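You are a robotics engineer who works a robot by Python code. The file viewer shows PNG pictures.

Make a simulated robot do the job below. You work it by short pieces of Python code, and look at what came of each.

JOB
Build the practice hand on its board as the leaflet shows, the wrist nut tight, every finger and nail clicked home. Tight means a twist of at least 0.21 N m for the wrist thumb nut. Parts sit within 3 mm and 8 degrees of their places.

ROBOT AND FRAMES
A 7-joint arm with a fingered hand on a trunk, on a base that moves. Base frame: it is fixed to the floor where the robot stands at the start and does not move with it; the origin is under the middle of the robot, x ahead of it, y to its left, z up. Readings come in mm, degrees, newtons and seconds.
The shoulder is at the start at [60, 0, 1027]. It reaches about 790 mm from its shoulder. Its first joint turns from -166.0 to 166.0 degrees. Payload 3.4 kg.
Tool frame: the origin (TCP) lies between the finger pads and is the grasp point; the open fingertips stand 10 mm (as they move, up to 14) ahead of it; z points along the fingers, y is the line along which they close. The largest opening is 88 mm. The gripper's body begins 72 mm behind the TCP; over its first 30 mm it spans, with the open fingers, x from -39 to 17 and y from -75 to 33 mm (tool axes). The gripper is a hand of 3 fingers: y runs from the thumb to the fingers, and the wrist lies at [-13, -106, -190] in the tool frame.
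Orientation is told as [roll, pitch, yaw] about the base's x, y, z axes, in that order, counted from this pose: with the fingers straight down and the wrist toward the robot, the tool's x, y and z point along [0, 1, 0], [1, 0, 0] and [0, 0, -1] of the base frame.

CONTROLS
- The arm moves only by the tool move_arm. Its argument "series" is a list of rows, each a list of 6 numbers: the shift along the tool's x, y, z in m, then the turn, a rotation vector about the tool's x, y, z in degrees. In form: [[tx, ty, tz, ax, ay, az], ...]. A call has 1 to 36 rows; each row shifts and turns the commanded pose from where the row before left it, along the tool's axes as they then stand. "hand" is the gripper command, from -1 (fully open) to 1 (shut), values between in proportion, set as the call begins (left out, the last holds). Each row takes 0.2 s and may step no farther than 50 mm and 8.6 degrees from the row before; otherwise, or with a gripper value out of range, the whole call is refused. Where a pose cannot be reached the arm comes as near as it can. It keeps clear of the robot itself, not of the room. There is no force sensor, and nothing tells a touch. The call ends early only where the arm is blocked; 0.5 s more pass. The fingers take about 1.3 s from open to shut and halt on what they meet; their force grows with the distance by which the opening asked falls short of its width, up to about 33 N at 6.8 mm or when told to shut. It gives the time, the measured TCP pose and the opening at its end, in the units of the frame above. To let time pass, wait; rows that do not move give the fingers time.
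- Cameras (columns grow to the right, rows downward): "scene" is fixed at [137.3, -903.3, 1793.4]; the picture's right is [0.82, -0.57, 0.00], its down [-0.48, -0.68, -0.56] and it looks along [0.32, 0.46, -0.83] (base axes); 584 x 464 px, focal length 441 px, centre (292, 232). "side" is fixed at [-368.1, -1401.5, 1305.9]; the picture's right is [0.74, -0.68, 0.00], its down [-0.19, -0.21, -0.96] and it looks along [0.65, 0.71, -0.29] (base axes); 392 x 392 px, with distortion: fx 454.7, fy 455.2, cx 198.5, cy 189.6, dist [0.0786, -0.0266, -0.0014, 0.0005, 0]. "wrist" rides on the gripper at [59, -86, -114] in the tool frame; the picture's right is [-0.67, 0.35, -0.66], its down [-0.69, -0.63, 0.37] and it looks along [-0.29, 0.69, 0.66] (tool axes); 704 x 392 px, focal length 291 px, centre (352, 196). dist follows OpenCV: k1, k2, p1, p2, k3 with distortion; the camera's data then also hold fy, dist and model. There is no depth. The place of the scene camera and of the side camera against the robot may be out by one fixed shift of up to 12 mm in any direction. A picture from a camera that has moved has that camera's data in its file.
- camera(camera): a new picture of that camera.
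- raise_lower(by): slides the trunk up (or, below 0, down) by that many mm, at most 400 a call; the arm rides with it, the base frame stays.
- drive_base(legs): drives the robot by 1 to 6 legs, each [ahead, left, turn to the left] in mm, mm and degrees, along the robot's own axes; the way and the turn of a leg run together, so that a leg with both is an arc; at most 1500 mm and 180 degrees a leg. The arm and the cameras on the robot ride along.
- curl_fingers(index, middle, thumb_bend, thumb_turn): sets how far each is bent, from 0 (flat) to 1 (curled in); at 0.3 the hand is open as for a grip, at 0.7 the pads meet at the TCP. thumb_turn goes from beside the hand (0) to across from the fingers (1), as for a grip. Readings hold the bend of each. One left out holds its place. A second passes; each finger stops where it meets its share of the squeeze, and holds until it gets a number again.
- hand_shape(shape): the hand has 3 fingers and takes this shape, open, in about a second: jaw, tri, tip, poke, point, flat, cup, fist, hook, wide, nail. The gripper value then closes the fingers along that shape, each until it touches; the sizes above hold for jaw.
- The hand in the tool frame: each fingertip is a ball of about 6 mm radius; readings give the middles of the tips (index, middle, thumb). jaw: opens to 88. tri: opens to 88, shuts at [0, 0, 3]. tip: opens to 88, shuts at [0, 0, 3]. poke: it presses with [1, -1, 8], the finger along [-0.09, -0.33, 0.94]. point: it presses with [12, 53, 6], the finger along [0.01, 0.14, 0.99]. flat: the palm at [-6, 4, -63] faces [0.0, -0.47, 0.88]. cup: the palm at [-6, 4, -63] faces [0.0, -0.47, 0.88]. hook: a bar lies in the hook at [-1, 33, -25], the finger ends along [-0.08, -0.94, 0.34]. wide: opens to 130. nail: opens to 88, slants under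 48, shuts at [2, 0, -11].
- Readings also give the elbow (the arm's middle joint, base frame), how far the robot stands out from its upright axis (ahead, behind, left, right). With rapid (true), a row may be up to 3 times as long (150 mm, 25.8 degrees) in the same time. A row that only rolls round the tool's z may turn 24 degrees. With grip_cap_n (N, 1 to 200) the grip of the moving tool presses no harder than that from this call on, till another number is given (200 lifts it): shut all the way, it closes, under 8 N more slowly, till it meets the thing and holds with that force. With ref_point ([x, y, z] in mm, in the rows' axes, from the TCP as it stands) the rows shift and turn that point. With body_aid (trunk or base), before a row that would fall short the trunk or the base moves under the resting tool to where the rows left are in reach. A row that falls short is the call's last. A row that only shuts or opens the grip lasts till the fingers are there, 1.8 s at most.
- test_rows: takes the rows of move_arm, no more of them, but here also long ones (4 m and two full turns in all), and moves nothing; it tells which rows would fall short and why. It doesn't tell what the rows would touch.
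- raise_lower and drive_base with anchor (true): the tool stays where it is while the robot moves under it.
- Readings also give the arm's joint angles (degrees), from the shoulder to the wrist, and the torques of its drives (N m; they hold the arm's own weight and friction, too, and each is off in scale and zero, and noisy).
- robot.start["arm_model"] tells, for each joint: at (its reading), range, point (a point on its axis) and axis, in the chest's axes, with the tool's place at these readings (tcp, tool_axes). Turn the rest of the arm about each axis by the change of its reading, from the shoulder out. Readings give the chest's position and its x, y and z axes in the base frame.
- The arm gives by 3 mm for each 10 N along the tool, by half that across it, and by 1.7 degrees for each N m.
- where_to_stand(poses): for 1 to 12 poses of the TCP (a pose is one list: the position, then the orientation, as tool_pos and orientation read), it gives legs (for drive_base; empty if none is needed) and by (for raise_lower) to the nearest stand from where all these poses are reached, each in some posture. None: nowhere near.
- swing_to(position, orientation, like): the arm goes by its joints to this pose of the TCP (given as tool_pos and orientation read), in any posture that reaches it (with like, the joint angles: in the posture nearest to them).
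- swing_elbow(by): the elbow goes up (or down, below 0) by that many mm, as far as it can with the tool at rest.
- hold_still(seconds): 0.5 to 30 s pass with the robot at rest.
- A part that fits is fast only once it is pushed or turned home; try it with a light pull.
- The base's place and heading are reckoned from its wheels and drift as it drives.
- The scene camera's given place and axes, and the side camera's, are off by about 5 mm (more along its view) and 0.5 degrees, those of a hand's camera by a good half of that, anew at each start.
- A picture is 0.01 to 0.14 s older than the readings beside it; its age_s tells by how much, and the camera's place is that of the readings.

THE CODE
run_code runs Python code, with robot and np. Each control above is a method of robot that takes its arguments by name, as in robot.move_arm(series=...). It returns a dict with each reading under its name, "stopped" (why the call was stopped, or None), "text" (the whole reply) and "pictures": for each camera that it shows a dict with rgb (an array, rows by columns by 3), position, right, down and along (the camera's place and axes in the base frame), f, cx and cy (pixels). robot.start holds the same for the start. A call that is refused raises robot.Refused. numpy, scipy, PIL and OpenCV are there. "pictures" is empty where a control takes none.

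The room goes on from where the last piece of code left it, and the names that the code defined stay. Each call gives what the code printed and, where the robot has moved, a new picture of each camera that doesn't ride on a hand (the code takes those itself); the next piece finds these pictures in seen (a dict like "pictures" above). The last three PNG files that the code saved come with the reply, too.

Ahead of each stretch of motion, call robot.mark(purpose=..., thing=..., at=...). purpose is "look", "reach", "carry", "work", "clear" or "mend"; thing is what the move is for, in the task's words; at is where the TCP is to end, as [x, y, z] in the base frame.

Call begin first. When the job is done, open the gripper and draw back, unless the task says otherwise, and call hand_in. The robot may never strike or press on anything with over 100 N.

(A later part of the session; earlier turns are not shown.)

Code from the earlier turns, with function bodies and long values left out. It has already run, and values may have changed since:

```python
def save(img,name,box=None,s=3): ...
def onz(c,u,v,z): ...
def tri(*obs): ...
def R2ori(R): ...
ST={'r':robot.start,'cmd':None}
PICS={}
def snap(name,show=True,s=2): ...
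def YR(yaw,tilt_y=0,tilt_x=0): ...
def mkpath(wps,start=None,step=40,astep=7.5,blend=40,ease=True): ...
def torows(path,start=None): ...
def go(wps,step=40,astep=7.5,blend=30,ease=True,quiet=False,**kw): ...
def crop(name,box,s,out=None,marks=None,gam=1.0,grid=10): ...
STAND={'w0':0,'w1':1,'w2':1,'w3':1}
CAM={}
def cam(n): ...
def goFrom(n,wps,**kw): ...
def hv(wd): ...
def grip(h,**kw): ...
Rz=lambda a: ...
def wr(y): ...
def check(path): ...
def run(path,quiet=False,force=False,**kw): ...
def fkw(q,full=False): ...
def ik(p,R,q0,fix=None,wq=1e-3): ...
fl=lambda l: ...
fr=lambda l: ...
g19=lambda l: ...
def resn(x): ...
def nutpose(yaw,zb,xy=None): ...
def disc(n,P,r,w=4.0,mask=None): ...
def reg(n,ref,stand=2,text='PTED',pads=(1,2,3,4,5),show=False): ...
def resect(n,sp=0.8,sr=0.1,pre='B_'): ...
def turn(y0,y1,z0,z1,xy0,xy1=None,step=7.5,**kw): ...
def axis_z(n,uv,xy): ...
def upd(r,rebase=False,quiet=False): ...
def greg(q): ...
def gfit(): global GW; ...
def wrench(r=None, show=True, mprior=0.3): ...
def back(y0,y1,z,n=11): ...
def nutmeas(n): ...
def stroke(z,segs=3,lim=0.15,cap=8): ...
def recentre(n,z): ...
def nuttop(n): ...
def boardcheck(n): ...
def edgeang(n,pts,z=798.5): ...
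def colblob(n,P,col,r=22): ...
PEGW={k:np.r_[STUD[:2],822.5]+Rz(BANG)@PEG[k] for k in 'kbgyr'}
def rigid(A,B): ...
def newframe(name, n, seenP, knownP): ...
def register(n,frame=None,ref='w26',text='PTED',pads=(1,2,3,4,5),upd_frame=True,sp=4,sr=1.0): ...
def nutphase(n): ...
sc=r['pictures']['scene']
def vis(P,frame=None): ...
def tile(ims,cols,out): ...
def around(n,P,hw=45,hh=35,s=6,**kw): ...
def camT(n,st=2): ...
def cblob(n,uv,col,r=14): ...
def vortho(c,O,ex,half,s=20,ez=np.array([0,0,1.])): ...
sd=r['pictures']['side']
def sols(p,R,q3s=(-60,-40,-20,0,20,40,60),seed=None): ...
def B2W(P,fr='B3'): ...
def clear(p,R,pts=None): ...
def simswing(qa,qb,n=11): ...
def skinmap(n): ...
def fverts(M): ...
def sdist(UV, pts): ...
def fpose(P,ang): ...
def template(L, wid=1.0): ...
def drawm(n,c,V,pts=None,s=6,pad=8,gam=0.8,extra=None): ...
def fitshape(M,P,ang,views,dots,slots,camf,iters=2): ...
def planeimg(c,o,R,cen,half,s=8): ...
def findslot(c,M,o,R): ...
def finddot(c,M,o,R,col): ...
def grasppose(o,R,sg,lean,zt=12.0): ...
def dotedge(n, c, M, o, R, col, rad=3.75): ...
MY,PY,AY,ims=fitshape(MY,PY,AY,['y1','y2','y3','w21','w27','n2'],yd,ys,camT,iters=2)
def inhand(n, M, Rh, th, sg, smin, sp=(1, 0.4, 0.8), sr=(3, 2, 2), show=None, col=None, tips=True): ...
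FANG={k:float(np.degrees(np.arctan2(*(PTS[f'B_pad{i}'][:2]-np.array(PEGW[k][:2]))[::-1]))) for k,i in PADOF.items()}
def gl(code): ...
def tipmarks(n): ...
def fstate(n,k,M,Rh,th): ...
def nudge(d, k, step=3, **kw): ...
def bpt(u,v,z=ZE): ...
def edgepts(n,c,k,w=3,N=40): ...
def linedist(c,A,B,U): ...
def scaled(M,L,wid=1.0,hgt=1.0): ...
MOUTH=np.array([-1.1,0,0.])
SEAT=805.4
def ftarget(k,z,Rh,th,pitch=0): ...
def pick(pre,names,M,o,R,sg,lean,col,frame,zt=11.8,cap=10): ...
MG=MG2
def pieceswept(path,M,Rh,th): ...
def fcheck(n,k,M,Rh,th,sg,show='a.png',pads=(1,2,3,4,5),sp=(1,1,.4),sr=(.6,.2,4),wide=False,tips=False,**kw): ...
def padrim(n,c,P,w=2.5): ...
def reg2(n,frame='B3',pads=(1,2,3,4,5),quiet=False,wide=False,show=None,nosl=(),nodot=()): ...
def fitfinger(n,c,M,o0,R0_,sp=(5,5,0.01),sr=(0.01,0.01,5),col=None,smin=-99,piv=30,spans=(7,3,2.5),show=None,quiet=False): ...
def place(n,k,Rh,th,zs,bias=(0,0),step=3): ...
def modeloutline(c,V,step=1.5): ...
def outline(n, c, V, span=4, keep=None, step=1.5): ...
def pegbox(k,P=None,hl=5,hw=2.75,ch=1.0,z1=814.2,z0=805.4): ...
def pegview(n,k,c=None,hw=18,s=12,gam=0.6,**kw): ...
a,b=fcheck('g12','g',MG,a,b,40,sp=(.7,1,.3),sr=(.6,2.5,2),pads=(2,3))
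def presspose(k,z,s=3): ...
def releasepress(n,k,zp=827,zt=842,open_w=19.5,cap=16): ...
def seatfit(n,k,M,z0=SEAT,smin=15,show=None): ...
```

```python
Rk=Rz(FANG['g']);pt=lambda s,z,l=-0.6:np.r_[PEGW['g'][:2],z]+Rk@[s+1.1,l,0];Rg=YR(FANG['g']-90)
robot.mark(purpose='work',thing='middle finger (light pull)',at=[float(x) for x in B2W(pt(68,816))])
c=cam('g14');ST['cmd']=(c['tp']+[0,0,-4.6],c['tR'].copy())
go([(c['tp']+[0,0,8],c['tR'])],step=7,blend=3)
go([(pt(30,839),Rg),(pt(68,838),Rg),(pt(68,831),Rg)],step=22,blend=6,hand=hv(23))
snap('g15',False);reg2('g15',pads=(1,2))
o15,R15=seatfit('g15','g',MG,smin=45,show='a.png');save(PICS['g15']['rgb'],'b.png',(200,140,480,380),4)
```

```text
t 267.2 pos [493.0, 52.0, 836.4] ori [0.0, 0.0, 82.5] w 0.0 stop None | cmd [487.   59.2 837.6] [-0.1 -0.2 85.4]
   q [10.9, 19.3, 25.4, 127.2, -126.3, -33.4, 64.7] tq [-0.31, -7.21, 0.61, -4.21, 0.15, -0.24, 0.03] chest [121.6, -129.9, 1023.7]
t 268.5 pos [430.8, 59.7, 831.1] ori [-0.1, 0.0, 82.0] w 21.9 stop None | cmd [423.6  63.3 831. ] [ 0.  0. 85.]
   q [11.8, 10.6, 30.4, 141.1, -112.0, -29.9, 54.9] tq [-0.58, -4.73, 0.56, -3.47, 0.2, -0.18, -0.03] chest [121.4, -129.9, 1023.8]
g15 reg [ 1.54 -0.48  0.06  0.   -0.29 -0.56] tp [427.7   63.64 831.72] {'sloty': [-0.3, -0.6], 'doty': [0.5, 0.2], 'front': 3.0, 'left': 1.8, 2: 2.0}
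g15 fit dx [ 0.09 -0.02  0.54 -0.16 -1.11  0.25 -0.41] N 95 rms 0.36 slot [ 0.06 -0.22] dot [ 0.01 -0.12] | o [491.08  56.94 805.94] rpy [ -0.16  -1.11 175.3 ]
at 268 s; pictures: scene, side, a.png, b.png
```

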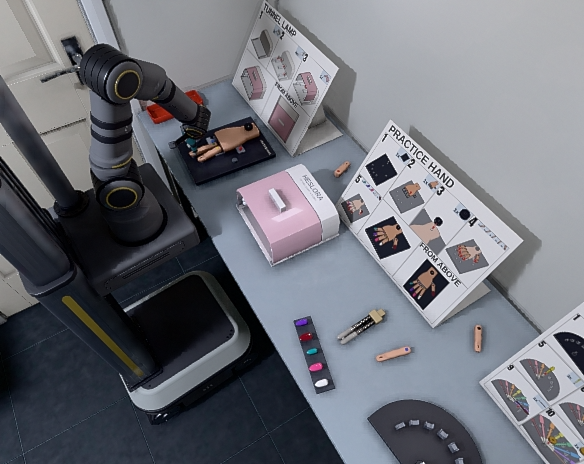

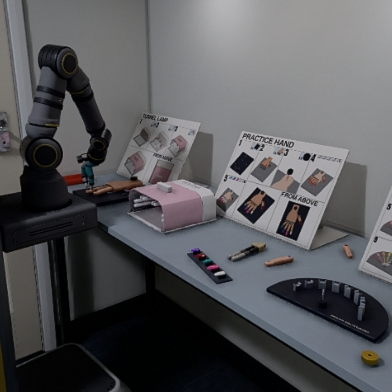

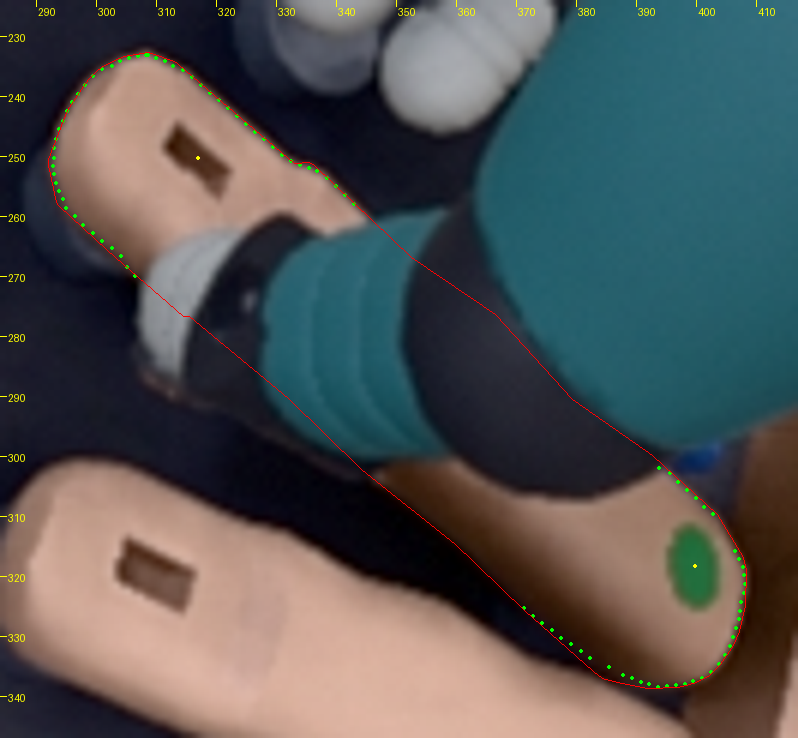

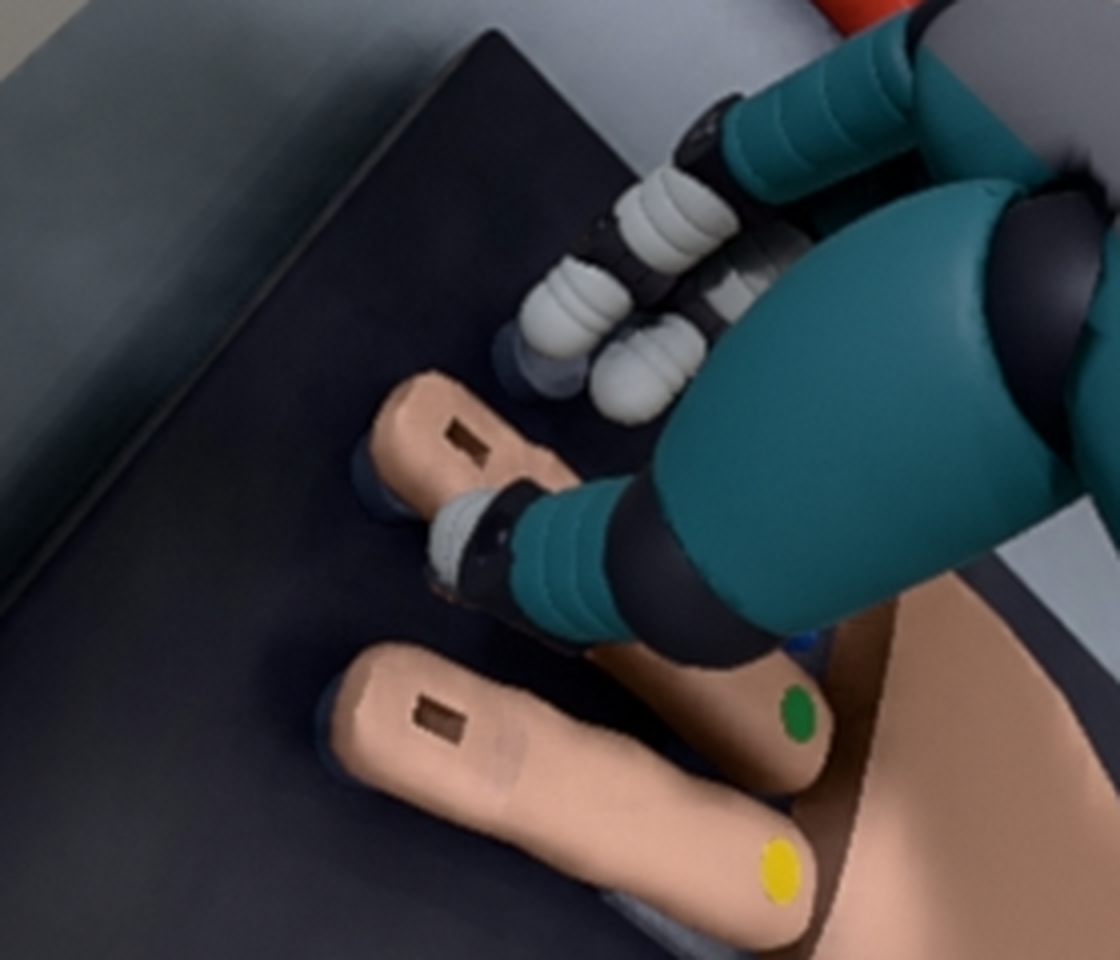

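```python
goFrom('g15',[(pt(66,816.3,-0.8),Rg)],step=8,blend=4)
grip(1,grip_cap_n=2);snap('g16',False);reg2('g16',pads=(1,2),nosl='g')
nudge([0,0,4],'g',step=2);snap('g17',False);reg2('g17',pads=(1,2),nosl='g');wrench();print(ST['r']['fingertips'])
for n in ['g16','g17']: seatfit(n,'g',MG,smin=45)
tile([crop(n,(260,170,440,360),4.2,gam=0.7) for n in ['g16','g17']],2,'b.png')
```

```text
t 269.4 pos [427.5, 59.1, 815.0] ori [0.4, -0.2, 82.6] w 21.9 stop None | cmd [425.7  63.4 816.3] [ 0.  0. 85.]
   q [12.1, 14.9, 30.4, 141.1, -108.8, -27.8, 49.2] tq [0.03, -5.17, 0.62, -3.32, 0.21, -0.19, -0.04] chest [121.5, -129.9, 1023.8]
t 270.3 pos [427.4, 59.0, 814.8] ori [0.4, -0.2, 82.6] w 14.1 stop None | cmd [425.7  63.4 816.3] [ 0.  0. 85.]
   q [12.1, 15.0, 30.4, 141.1, -108.8, -27.8, 49.1] tq [0.01, -5.27, 0.6, -3.38, 0.21, -0.27, -0.05] chest [121.5, -129.9, 1023.7]
   tips [[4.4, 13.7, 3.4], [-9.2, 14.4, 2.7], [0.0, -13.2, 2.5]] bend [0.64, 0.63, 0.64, 1.0]
g16 reg [-0.3   1.16 -0.71  0.   -0.24 -0.38] tp [424.59  63.98 814.93] {'sloty': [-0.6, -0.2], 'doty': [0.2, 0.0], 'front': 3.3, 'left': 2.0}
t 271.3 pos [427.6, 57.7, 820.1] ori [0.4, -0.2, 82.6] w 13.6 stop None | cmd [425.7  63.4 820.3] [ 0.  0. 85.]
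   q [12.1, 13.6, 30.2, 141.2, -109.9, -28.8, 50.7] tq [-0.13, -5.94, 0.18, -3.7, 0.03, -0.2, 0.0] chest [121.4, -129.8, 1023.8]
g17 reg [-0.36 -0.27 -1.09  0.04 -0.23  0.09] tp [424.47  63.01 819.52] {'sloty': [-0.6, -0.1], 'doty': [0.1, -0.0], 'front': 1.3, 'left': 2.2}
   F [ 0.3 -0.9  1.6] Mz -0.02 +- 0.06 resid [ 0.27 -0.42 -0.28 -0.36  0.03  0.06  0.01]
[[4.4, 13.7, 3.4], [-9.2, 14.4, 2.7], [0.5, -12.2, 2.2]]
g16 fit dx [-0.12  0.03  0.73 -0.13 -0.92  0.13 -0.63] N 90 rms 0.59 slot [-0.15 -0.15] dot [ 0.13 -0.16] | o [491.32  56.87 806.13] rpy [ -0.13  -0.92 175.18]
g17 fit dx [-0.16 -0.01  0.66 -0.11 -1.12  0.37 -0.47] N 86 rms 0.49 slot [-0.09 -0.28] dot [ 0.06 -0.12] | o [491.32  56.9  806.06] rpy [ -0.11  -1.12 175.41]
at 271 s; pictures: scene, side, b.png
```

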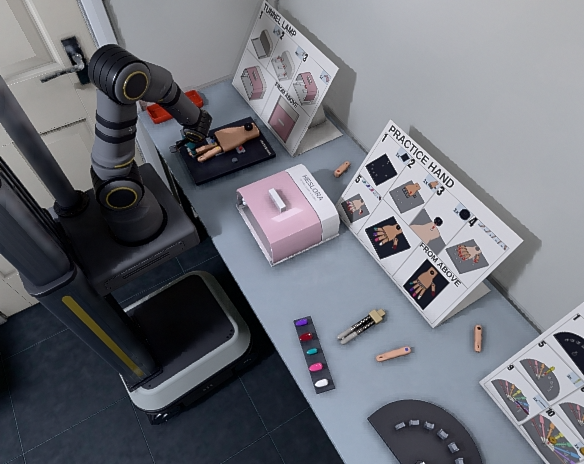

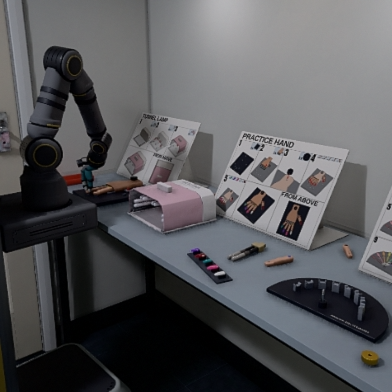

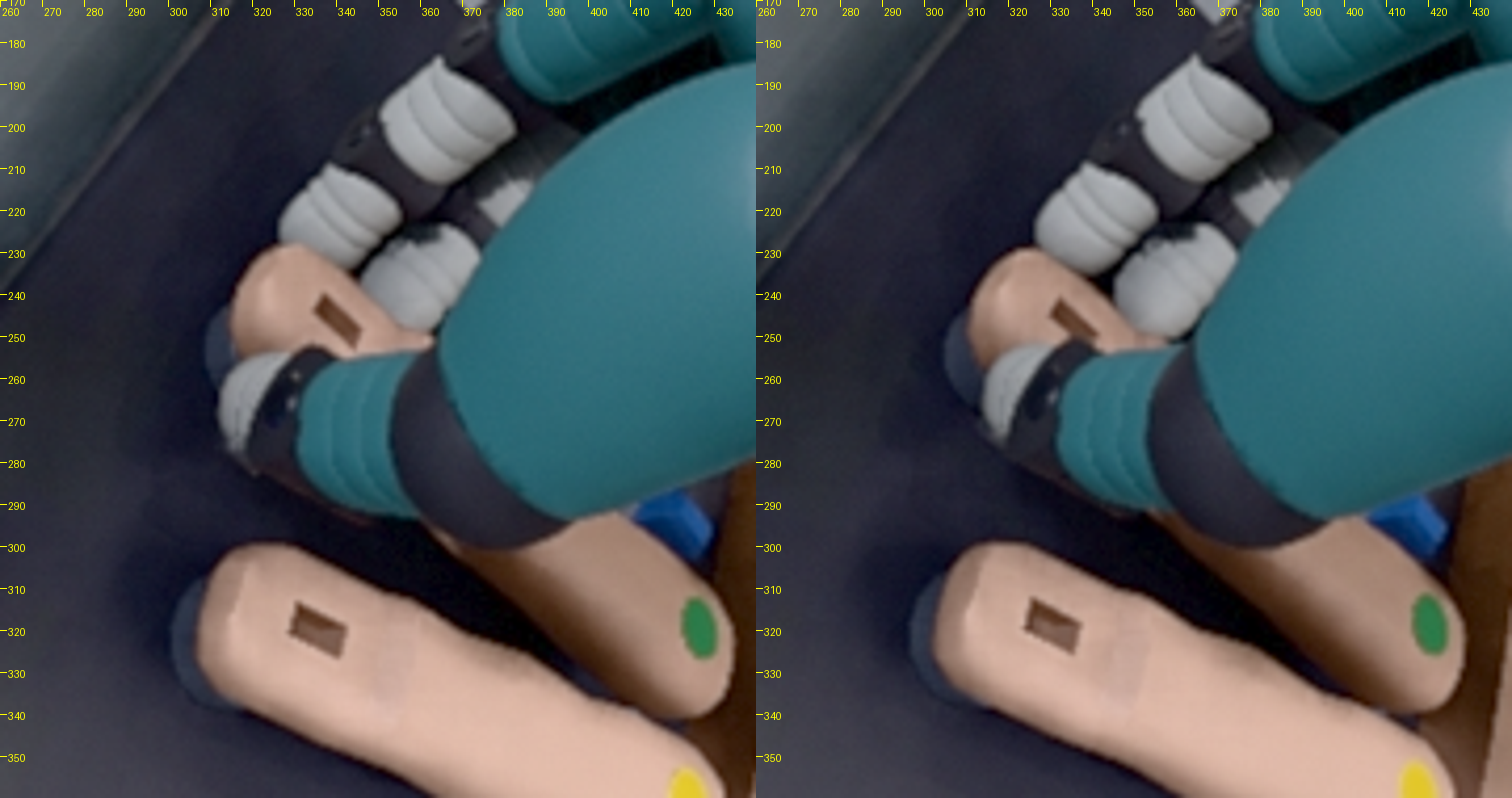

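```python
tile([around(n,(770,-238,790),hw=25,hh=25,s=10,gam=0.8) for n in ['w17','w16','w25','g1','n3','g2']],3,'a.png')
save(PICS['w25']['rgb'],'b.png',None,2)
crop(sc,(290,130,400,230),10,'c.png')
```

```text
at 271 s; pictures: a.png, b.png, c.png
```

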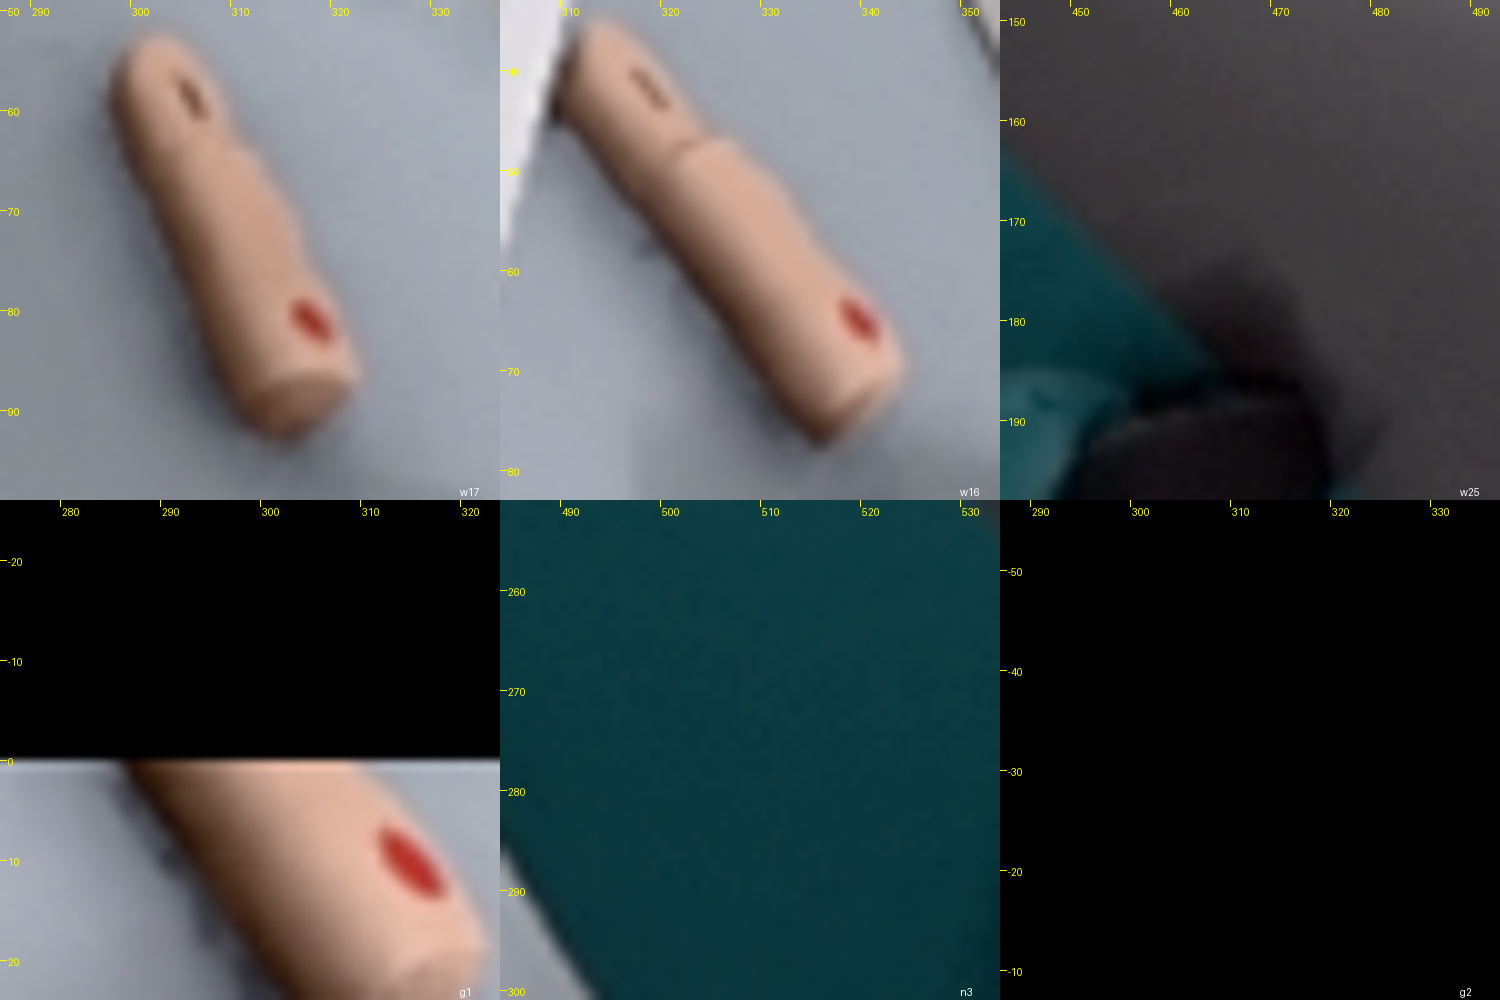

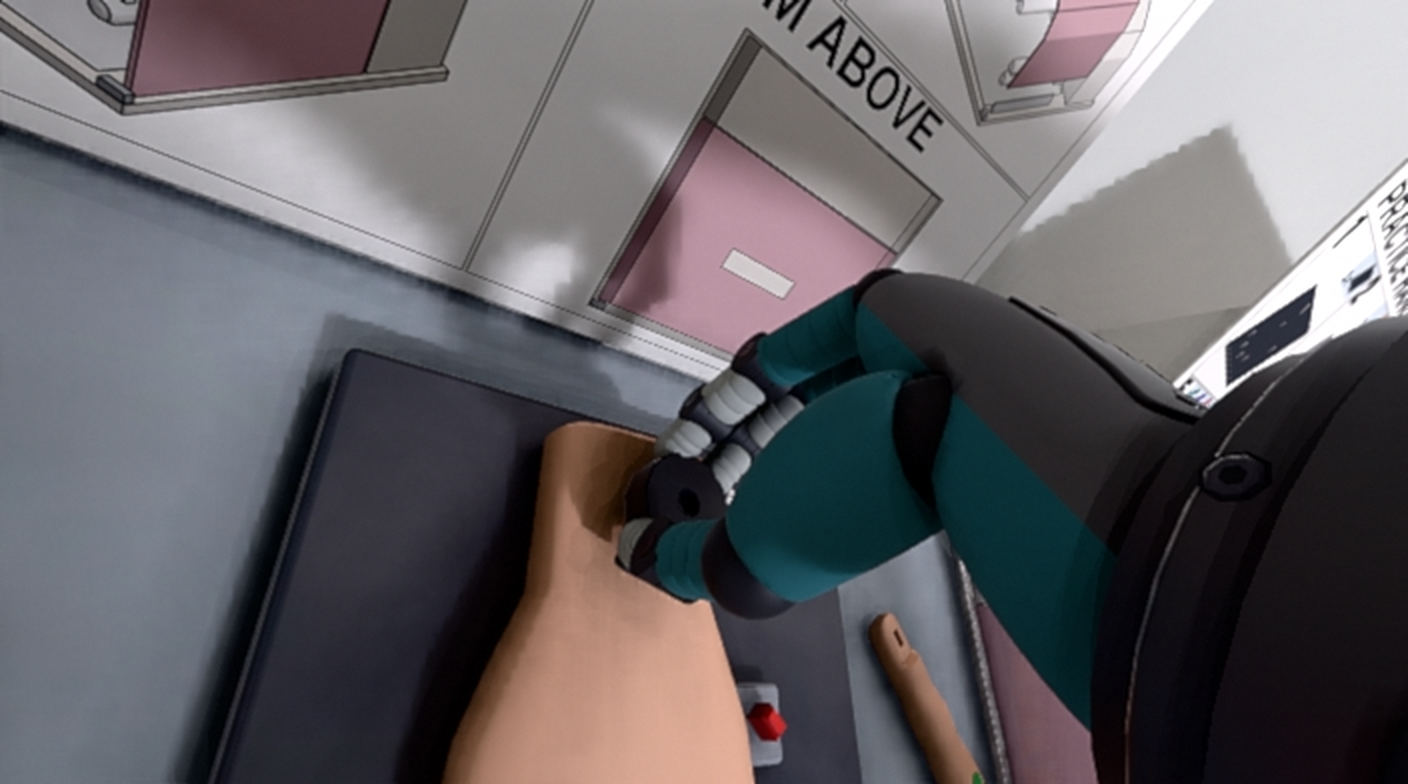

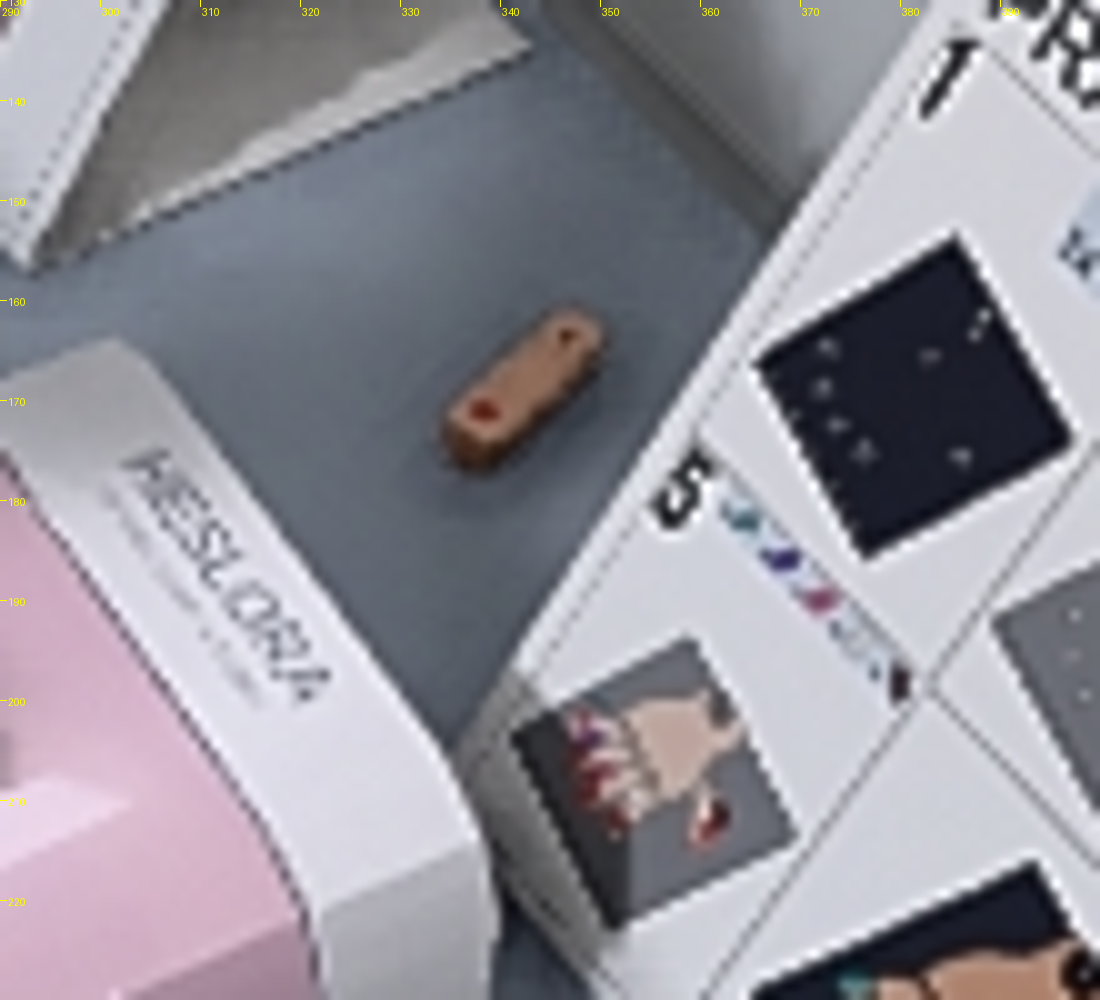

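```python
rd={'w17':cblob('w17',(318.3,81),'r',5),'w16':cblob('w16',(340,65),'r',5),'g1':cblob('g1',(315.2,10.3),'r',7)}
print(tri(*[(camT(n),*u) for n,u in rd.items()]),[onz(camT(n),*u,797.5) for n,u in rd.items()])
rs={'w17':(306,58.6),'w16':(319,41.8)};print([onz(camT(n),*u,792) for n,u in rs.items()])
cg=camT('g1');c17=camT('w17')
print('lamp leaflet bottom right',onz(cg,195,81,779.5),onz(c17,222,92,779.5),onz(sc,293,157,779.5),'its foot far corner',onz(c17,257,1,779.5),onz(sc,343,134.5,779.5))
# top corners from scene+side
print('lamp leaflet top right',tri((sc,339,68.5),(sd,201.5,122.7)),'hand leaflet top left',tri((sc,391,119.5),(sd,242,131)),'hand top right',tri((sc,523,241),(sd,349,149.5)))
print('hand leaflet foot',onz(c17,354,68,779.5),onz(cg,382,74,779.5),'lamp base corners',onz(cg,325,120,782),onz(cg,427,371,782))
print('lamp top corner',tri((cg,439,55),(c17,343,108)))
print('hand leaflet bottom right',onz(sc,434,326,779.5),onz(camT('w2',1),359,145,779.5),'fan leaflet bottom left',onz(sc,480,383,779.5),'top left',tri((camT('w2',1),529,24),(camT('w17'),591,113)))
```

```text
(array([ 751.3, -240.9,  798.3]), [0.3, 0.4, 0.7]) [array([ 752.5, -241.5,  797.5]), array([ 752.4, -242.3,  797.5]), array([ 751.6, -242.5,  797.5])]
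[array([ 795.5, -229.3,  792. ]), array([ 795. , -230.8,  792. ])]
lamp leaflet bottom right [ 684.3 -106.8  779.5] [ 687.1 -105.6  779.5] [ 689.  -117.1  779.5] its foot far corner [ 884.2 -161.   779.5] [ 879.2 -128.6  779.5]
lamp leaflet top right (array([ 821.5, -129.9, 1053.1]), [7.4, 7.4]) hand leaflet top left (array([ 802.3, -357.2, 1051.5]), [8.5, 8.5]) hand top right (array([ 779.5, -771.9, 1053.3]), [8.1, 8.1])
hand leaflet foot [ 852.6 -355.6  779.5] [ 701.  -342.2  779.5] lamp base corners [ 646.9 -200.   782. ] [ 435.7 -171.7  782. ]
lamp top corner (array([ 623.3, -189.4,  887.6]), [1.7, 1.7])
hand leaflet bottom right [ 650.8 -768.   779.5] [ 640.5 -764.5  779.5] fan leaflet bottom left [ 638.6 -924.3  779.5] top left (array([ 768.7, -907.5, 1043.8]), [0.5, 0.5])
at 271 s; pictures: none, as the robot has not moved
```

```python
def quaddist(P,A,B_,D):
    u=B_-A;v=D-A;n_=np.cross(u,v);n_/=np.linalg.norm(n_);v=np.cross(n_,u/np.linalg.norm(u))*(v@np.cross(n_,u/np.linalg.norm(u)))
    a=np.clip((P-A)@u/(u@u),0,1);b=np.clip((P-A)@v/(v@v),0,1);return np.linalg.norm(P-(A+a[:,None]*u+b[:,None]*v),axis=1)
A_=lambda *a:np.array(a,float)
LEAF={'lampleaf':(A_(686,-108,779.5),A_(716,326,779.5),A_(814,-118,1054)),'handleaf':(A_(668,-343,779.5),A_(640,-768,779.5),A_(796,-351,1054)),'fanleaf':(A_(632,-905,779.5),A_(600,-1340,779.5),A_(766,-912,1050))}
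def boxdist(P,cen,half,ang):
    q=np.abs((P-cen)@Rz(ang))-half;return np.linalg.norm(np.maximum(q,0),axis=1)+np.minimum(q.max(1),0)
def obst(P):
    d={k:quaddist(P,*v) for k,v in LEAF.items()}
    d['lamp']=np.minimum(boxdist(P,A_(527,-300,833),A_(107,114,55),-7.5),boxdist(P,A_(512,-298,890),A_(15,45,14),-7.5))
    d['wall']=np.minimum(355-P[:,1],885+0.065*(P[:,1]+150)-P[:,0]);return d
CAPS=[('wrist',(-13,-106,-190),(-13,-106,-190),48),('body',(-13,-106,-190),(-8,-20,-88),40),('cam',(59,-86,-114),(20,-80,-130),26),('fing',(0,25,-80),(0,42,-40),18),('thumb',(0,-35,-70),(0,-38,-35),16)]
def clearance(p,R,q=None):
    out=[]
    segs=[(n,p+R@A_(*a),p+R@A_(*b),r) for n,a,b,r in CAPS]
    if q is not None: ps=fkw(q,True)[2];segs.append(('forearm',ps[3],ps[5],48))
    for n,a,b,r in segs:
        P=a+np.linspace(0,1,8)[:,None]*(b-a)
        for k,v in obst(P).items(): out.append((round(float(v.min()-r)),n,k))
    return sorted(out)[:3]
oR,RR=fpose((751.8,-242),15.4)
for lean in (0,10,15,20,25,30):
    for tx in (0,8,-8):
        p,R=grasppose(oR,RR,20,lean);R=YR(15.4-90,lean,tx);print(lean,tx,'wrist',(p+R@[-13,-106,-190]).round(0),clearance(p,R))
```

```text
0 0 wrist [ 730. -138.  982.] [(3, 'wrist', 'lampleaf'), (11, 'body', 'lampleaf'), (18, 'cam', 'lampleaf')]
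0 8 wrist [ 738. -164.  994.] [(19, 'wrist', 'lampleaf'), (27, 'body', 'lampleaf'), (34, 'cam', 'lampleaf')]
0 -8 wrist [ 724. -113.  965.] [(-4, 'wrist', 'lampleaf'), (-2, 'body', 'lampleaf'), (4, 'cam', 'lampleaf')]
10 0 wrist [ 698. -147.  976.] [(15, 'cam', 'lampleaf'), (31, 'wrist', 'lampleaf'), (34, 'body', 'lampleaf')]
10 8 wrist [ 705. -173.  989.] [(31, 'cam', 'lampleaf'), (44, 'wrist', 'lampleaf'), (50, 'body', 'lamp')]
10 -8 wrist [ 692. -123.  960.] [(1, 'cam', 'lampleaf'), (20, 'body', 'lampleaf'), (24, 'wrist', 'lampleaf')]
15 0 wrist [ 683. -151.  972.] [(14, 'cam', 'lampleaf'), (31, 'body', 'lamp'), (44, 'body', 'lampleaf')]
15 8 wrist [ 690. -176.  985.] [(30, 'cam', 'lampleaf'), (39, 'body', 'lamp'), (56, 'wrist', 'lampleaf')]
15 -8 wrist [ 676. -128.  955.] [(0, 'cam', 'lampleaf'), (28, 'body', 'lamp'), (30, 'body', 'lampleaf')]
20 0 wrist [ 668. -155.  965.] [(13, 'cam', 'lampleaf'), (19, 'body', 'lamp'), (44, 'wrist', 'lamp')]
20 8 wrist [ 674. -180.  978.] [(27, 'body', 'lamp'), (30, 'cam', 'lampleaf'), (49, 'wrist', 'lamp')]
20 -8 wrist [ 661. -133.  949.] [(-1, 'cam', 'lampleaf'), (16, 'body', 'lamp'), (39, 'body', 'lampleaf')]
25 0 wrist [ 653. -159.  958.] [(8, 'body', 'lamp'), (14, 'cam', 'lampleaf'), (34, 'wrist', 'lamp')]
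25 8 wrist [ 659. -183.  971.] [(16, 'body', 'lamp'), (32, 'cam', 'lampleaf'), (38, 'wrist', 'lamp')]
25 -8 wrist [ 647. -138.  942.] [(-2, 'cam', 'lampleaf'), (4, 'body', 'lamp'), (34, 'wrist', 'lamp')]
30 0 wrist [ 639. -163.  949.] [(-5, 'body', 'lamp'), (18, 'cam', 'lampleaf'), (23, 'wrist', 'lamp')]
30 8 wrist [ 645. -185.  962.] [(4, 'body', 'lamp'), (28, 'wrist', 'lamp'), (36, 'cam', 'lampleaf')]
30 -8 wrist [ 633. -143.  933.] [(-7, 'body', 'lamp'), (2, 'cam', 'lampleaf'), (23, 'wrist', 'lamp')]
at 271 s; pictures: none, as the robot has not moved
```

```python
def grasppose(o,R,sg,lean,zt=12.0,tx=0):
    ang=np.degrees(np.arctan2(R[1,0],R[0,0]));Rt=YR(ang-90,lean,tx);tipc=o+R@[sg,0,zt-3];return tipc-3*Rt[:,2],Rt
def pathclear(path,piece=None):
    w=[]
    for p,R in path:
        c=clearance(p,R)[0];P=p+np.array([[5,22,3],[-9,22,3],[0,-22,3.]])@R.T;r=6
        if piece is not None: P=np.r_[P,(fverts(piece[0])[[0,-1]].mean(1)@piece[1].T+piece[2])@R.T+p];r=10
        t=min((round(float(v.min()-r)),'tips',k) for k,v in obst(P).items());w.append((min(c,t),p.round(0).tolist()))
    return sorted(w)[:3]
pR,RRt=grasppose(oR,RR,21,9,13.2,5)
STAND['g17']=2;CAM.pop('g17',None);c=cam('g17');p0,Rs=c['tp'],c['tR'];ST['cmd']=(p0.copy(),Rs.copy())
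wR=[(p0+[0,0,30],Rs),(A_(510,20,885),YR(45)),(A_(610,-90,915),YR(-15,4,2)),(A_(715,-215,915),YR(-68,9,5)),(pR-62*RRt[:,2],RRt),(pR-42*RRt[:,2],RRt)]
path=mkpath(wR,step=42,astep=8.4,blend=25);print(len(path),check(path),pathclear(path))
print(robot.test_rows(series=torows(path[::2]+[path[-1],(pR,RRt)]))['text'])
```

```text
23 (False, 'would fall short: row 17, 18, 19, 20, 21, 22 (row 17: joint 7 at its end (1 is at the shoulder); short by 18.0 mm and 6.0 degrees; another posture of the arm reaches the last pose; with body_aid the robot looks for a place from which the rows are in reach)\nfingertips at the last pose, as now bent (base frame): [[776.0, -252.0, 829.0], [763.0, -257.0, 827.0], [764.0, -230.0, 832.0]]') [((18, 'cam', 'lampleaf'), [762.0, -242.0, 849.0]), ((20, 'cam', 'lampleaf'), [742.0, -232.0, 881.0]), ((21, 'cam', 'lampleaf'), [766.0, -242.0, 834.0])]
would fall short: row 9, 10, 11, 12, 13, 14 (row 9: joint 7 at its end (1 is at the shoulder); short by 19.0 mm and 6.0 degrees; another posture of the arm reaches the last pose; with body_aid the robot looks for a place from which the rows are in reach)
fingertips at the last pose, as now bent (base frame): [[781.0, -247.0, 788.0], [768.0, -252.0, 786.0], [769.0, -225.0, 791.0]]
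at 271 s; pictures: scene, side
```

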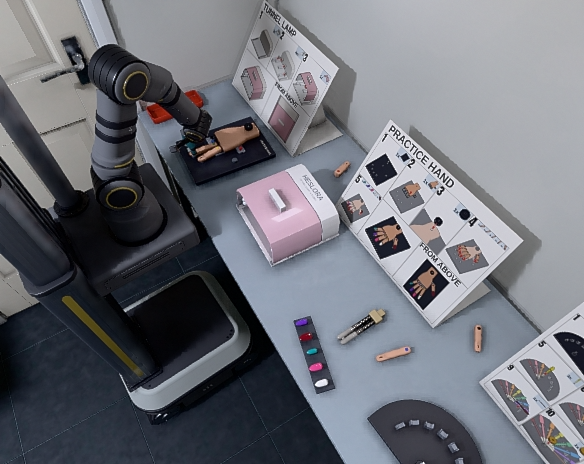

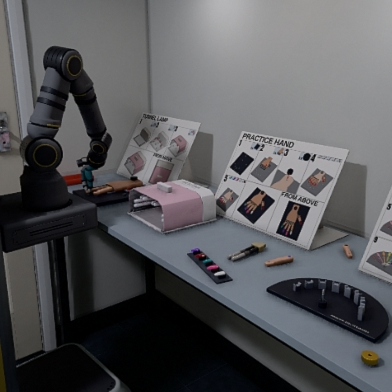

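```python
def simswing(qa,qb,n=11,piece=None,show=True):
    out=[]
    for t in np.linspace(0,1,n):
        q=qa+(qb-qa)*t;p,R=fkw(q);cl=min(clearance(p,R,q)[0],pathclear([(p,R)],piece)[0][0]);out.append(cl)
        if show: print('  t%.1f'%t,p.round(0),'ori',R2ori(R).round(0),cl)
    return min(out)
qn=np.array(ST['r']['joint angles']);pa=p0+[12,-3,50];qa,e=ik(pa,YR(80),qn);print(qa.round(0),e)
pb=A_(722,-222,915);Rb=RRt
sols(pR,RRt);sols(pb,Rb)
for q3 in (-20,10):
    qb,e=ik(pb,Rb,[-10,45,q3,85,-60,35,130],fix=(2,q3));print(qb.round(0),e);simswing(qa,qb)
```

```text
[  12.    3.   30.  139. -119.  -36.   67.] 1.500031088410723e-05
    [-25.  76. -60.  61.  38.  46.  63.] margin 42 elbow [ 428.  -48. 1069.]
    [-17.  68. -40.  61.  10.  42.  76.] margin 50 elbow [ 429.  -76. 1099.]
    [ -7.  62. -20.  61. -16.  43.  89.] margin 56 elbow [ 428. -110. 1116.]
    [  4.  61.   0.  61. -39.  46.  99.] margin 57 elbow [ 426. -145. 1121.]
    [ 15.  62.  20.  61. -60.  53. 106.] margin 56 elbow [ 423. -179. 1116.]
    [ 24.  68.  40.  61. -78.  61. 110.] margin 50 elbow [ 420. -212. 1099.]
    [ 32.  76.  60.  61. -97.  71. 110.] margin 42 elbow [ 416. -241. 1069.]
    [-35.  52. -60.  80.  21.  48.  63.] margin 66 elbow [ 375.  -29. 1172.]
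    [-25.  42. -40.  80.  -3.  47.  77.] margin 67 elbow [ 369.  -68. 1199.]
    [-12.  38. -20.  80. -21.  48.  88.] margin 67 elbow [ 365. -103. 1211.]
    [  2.  36.  -0.  80. -37.  52.  96.] margin 63 elbow [ 364. -136. 1214.]
    [ 16.  38.  20.  80. -50.  57. 102.] margin 58 elbow [ 363. -169. 1211.]
    [ 29.  42.  40.  80. -64.  64. 107.] margin 51 elbow [ 364. -205. 1199.]
    [ 40.  52.  60.  80. -79.  73. 111.] margin 42 elbow [ 367. -244. 1172.]
[-12.  38. -20.  80. -21.  48.  88.] 3.218535142085835e-05
  t0.0 [440.  57. 871.] ori [-0. -0. 80.] (164, 'forearm', 'lamp')
  t0.1 [513.  53. 887.] ori [-2. -5. 63.] (168, 'forearm', 'lamp')
  t0.2 [578.  32. 901.] ori [-3. -8. 46.] (132, 'tips', 'lampleaf')
  t0.3 [634.  -2. 911.] ori [ -1. -11.  29.] (83, 'tips', 'lampleaf')
  t0.4 [677. -45. 918.] ori [  1. -12.  11.] (44, 'fing', 'lampleaf')
  t0.5 [706. -91. 920.] ori [  3. -11.  -5.] (14, 'fing', 'lampleaf')
  t0.6 [ 723. -135.  920.] ori [  6.  -9. -22.] (20, 'tips', 'lampleaf')
  t0.7 [ 730. -172.  919.] ori [  7.  -7. -37.] (51, 'tips', 'lampleaf')
  t0.8 [ 730. -200.  917.] ori [  9.  -3. -51.] (66, 'cam', 'lampleaf')
  t0.9 [ 727. -217.  915.] ori [  9.   1. -63.] (49, 'cam', 'lampleaf')
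  t1.0 [ 722. -222.  915.] ori [  9.   5. -75.] (40, 'cam', 'lampleaf')
[  9.  36.  10.  80. -43.  54.  99.] 2.1148896752002494e-05
  t0.0 [440.  57. 871.] ori [-0. -0. 80.] (164, 'forearm', 'lamp')
  t0.1 [510.  55. 886.] ori [-3. -4. 65.] (171, 'forearm', 'lamp')
  t0.2 [573.  40. 902.] ori [-4. -7. 49.] (138, 'tips', 'lampleaf')
  t0.3 [629.  13. 916.] ori [ -3. -11.  33.] (91, 'tips', 'lampleaf')
  t0.4 [673. -23. 928.] ori [ -1. -13.  16.] (53, 'tips', 'lampleaf')
  t0.5 [706. -63. 935.] ori [  2. -13.  -1.] (24, 'fing', 'lampleaf')
  t0.6 [ 728. -105.  937.] ori [  6. -12. -17.] (4, 'fing', 'lampleaf')
  t0.7 [ 738. -144.  935.] ori [  9.  -9. -33.] (32, 'tips', 'lampleaf')
  t0.8 [ 739. -178.  930.] ori [ 10.  -5. -47.] (50, 'tips', 'lampleaf')
  t0.9 [ 733. -204.  923.] ori [ 10.  -0. -61.] (52, 'cam', 'lampleaf')
  t1.0 [ 722. -222.  915.] ori [  9.   5. -75.] (40, 'cam', 'lampleaf')
at 271 s; pictures: none, as the robot has not moved
```

```python
pb=A_(615,-135,925);Rb=YR(-45,6,3);qb,e=ik(pb,Rb,[-10,25,-15,110,-30,45,90],fix=(2,-15));print(qb.round(0),e,simswing(qa,qb,show=False))
robot.mark(purpose='clear',thing='middle finger (green dot)',at=[float(x) for x in pa])
ST['cmd']=(p0.copy(),Rs.copy())
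run([(p0+[0,0,1],Rs),(p0+[0,0,6],Rs),(p0+[1,0,20],Rs),(p0+[6,-1,38],YR(81)),(pa,YR(80))],hand=hv(20))
robot.mark(purpose='reach',thing='thumb (red dot)',at=[float(x) for x in pR])
r=upd(robot.swing_to(position=[float(x) for x in pb],orientation=[float(x) for x in R2ori(Rb)],like=[float(x) for x in qb]),True)
snap('r0',False);STAND['r0']=2;c=cam('r0');ST['cmd']=(c['tp'].copy(),c['tR'].copy())
path=mkpath([(A_(715,-222,915),YR(-72,9,5)),(pR-62*RRt[:,2]+[-4,-3,0],RRt),(pR-42*RRt[:,2]+[-2,-2,0],RRt)],step=38,astep=8.4,blend=25);print(pathclear(path))
run(path,hand=hv(38));snap('r1');STAND['r1']=2
```

```text
[-21.   9. -15. 118. -39.  33.  83.] 9.07190723066613e-06 (46, 'tips', 'lamp')
t 272.9 pos [438.1, 57.0, 871.1] ori [0.4, 0.3, 80.5] w 20.7 stop None | cmd [440.3  56.9 870.6] [ 0.  0. 80.]
   q [11.1, 2.6, 28.7, 139.1, -119.8, -36.4, 68.0] tq [-0.26, -4.12, -0.04, -4.18, 0.27, -0.11, -0.06] chest [121.4, -129.9, 1023.8]
t 274.9 pos [614.3, -133.8, 923.4] ori [6.2, 2.8, -44.8] w 20.8 stop None | cmd [ 614.3 -133.8  923.4] [  6.2   2.8 -44.8]
   q [-18.1, 9.0, -12.5, 117.7, -39.8, 33.3, 83.4] tq [-0.7, -6.65, -0.49, -5.43, -0.31, -0.06, 0.01] chest [121.5, -130.0, 1024.0]
[((22, 'cam', 'lampleaf'), [745.0, -239.0, 873.0]), ((22, 'cam', 'lampleaf'), [761.0, -245.0, 846.0]), ((22, 'cam', 'lampleaf'), [764.0, -244.0, 834.0])]
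t 276.9 pos [763.7, -243.9, 833.3] ori [8.6, 5.0, -74.3] w 38.4 stop None | cmd [ 764.3 -244.   834. ] [  9.    5.  -74.6]
   q [-3.9, 54.9, -14.8, 64.9, -22.4, 45.4, 88.7] tq [-0.69, -13.38, -1.84, -5.16, -0.36, -0.16, 0.02] chest [122.1, -130.1, 1024.0]
at 277 s; pictures: scene, side, r1.png
```

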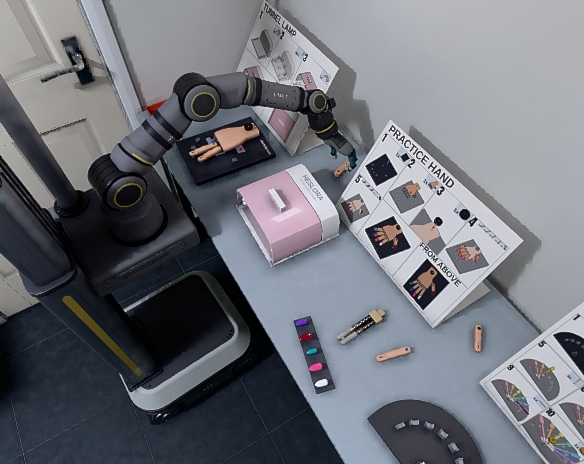

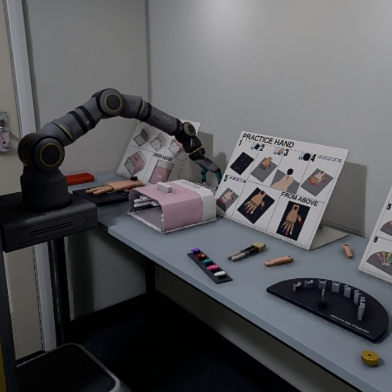

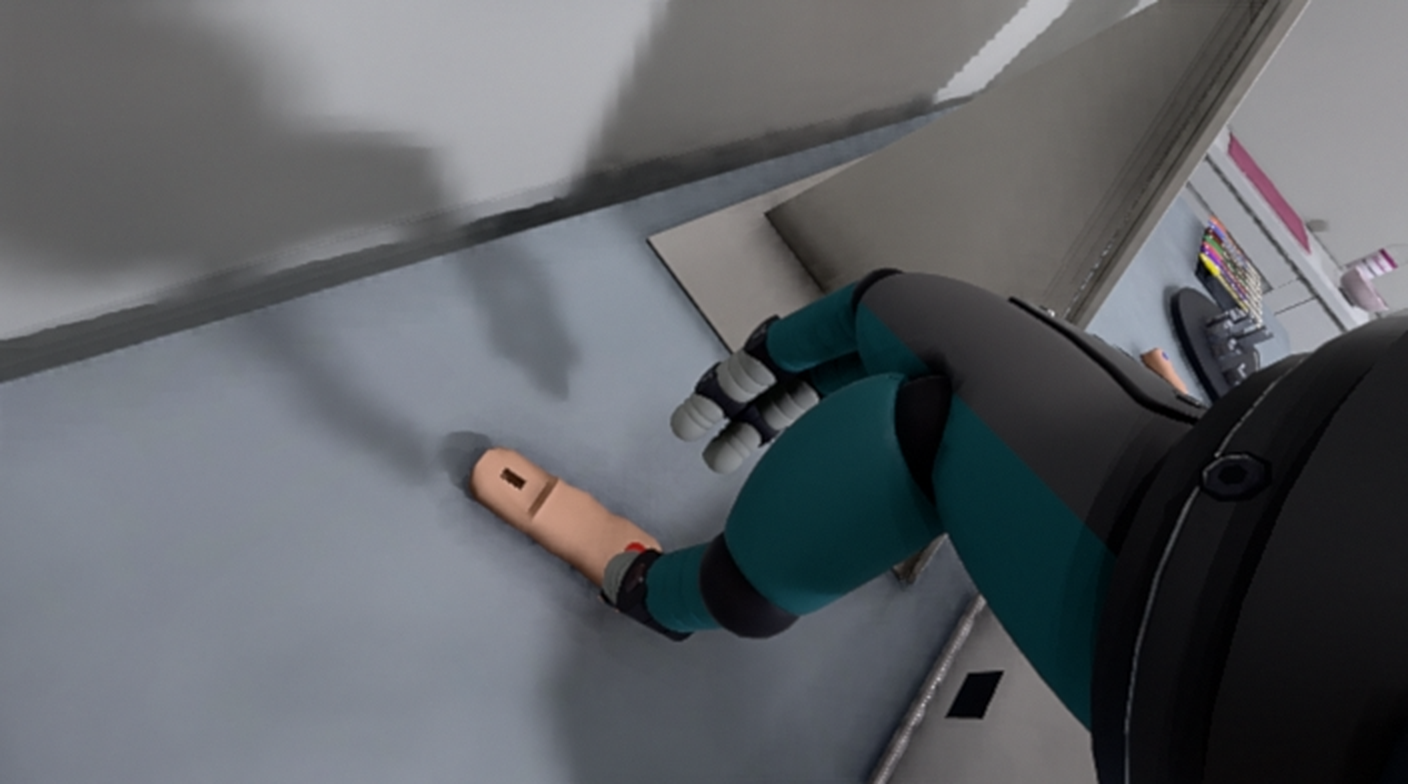

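```python
MR=scaled(MY,44.6,1.12,1.03);MR['s'][7:9]-=1.5;MR['s'][10:]+=[0.7,1.2,1.5]
views=['r1','r0','w17','w16','g1'];rd2={};rs2={}
for n in views:
    try:
        o,R,inf=fitfinger(n,camT(n),MR,oR,RR,col='r',quiet=True);print(n,o.round(1),round(np.degrees(np.arctan2(R[1,0],R[0,0])),1),inf['N'],inf['us'],inf['ud'])
        if inf['us'] is not None: rs2[n]=inf['us']
        if inf['ud'] is not None: rd2[n]=inf['ud']
    except Exception as e: print(n,e)
for n in rd: rd2.setdefault(n,np.array(rd[n]))
MR2,PR,AR,ims=fitshape(MR,oR[:2],15.4,views,rd2,rs2,camT,iters=3);tile(ims,3,'a.png');save(PICS['r0']['rgb'],'b.png',None,2)
```

```text
r1 [ 751.9 -243.3  779.5] 17.5 87 [256.7 239.4] None
r0 [ 750.6 -243.   779.5] 14.8 56 [311.3 130.5] [329.1 158.1]
w17 [ 752.6 -241.9  779.5] 14.0 44 [306.2  58.9] [318.1  81.2]
w16 [ 751.8 -242.2  779.5] 14.7 36 [319.1  42. ] [339.9  65.2]
g1 [ 751.6 -242.8  779.5] 13.4 35 None [315.1  10.5]
{'s': array([-9.9, -7.7, -7.9,  6.8, 11.4, 22.2, 27.8, 33.7, 34. , 46.3, 49.6, 53.4, 55.5]), 'a': array([ 5.4,  8.5, 10.5, 10.9,  9.8, 10.8,  9.5,  9.9,  9.8,  9.3,  8.9,  6.4,  2.9]), 't': array([17.3, 17.9, 17.9, 18.4, 16.8, 17.7, 15.5, 15. , 12.3, 11.1, 11.7, 12. , 10.7]), 'b': array([-0.3, -0.1,  1.8,  1.5,  1.9,  1.7,  2.6,  2.4,  2.6,  2.7,  2.7,  4.1,  7. ]), 'n': 0.8683840333601593, 'L': 44.096050784950485, 'zd': 15.442665699269181, 'zs': 10.2436549514414} [ 752.7 -243.5] 16.87 [[ 0.1  1.1  0.7  1.2  1.1]
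 [ 1.  -0.  -1.5 -1.1 -1.1]]
at 277 s; pictures: a.png, b.png
```

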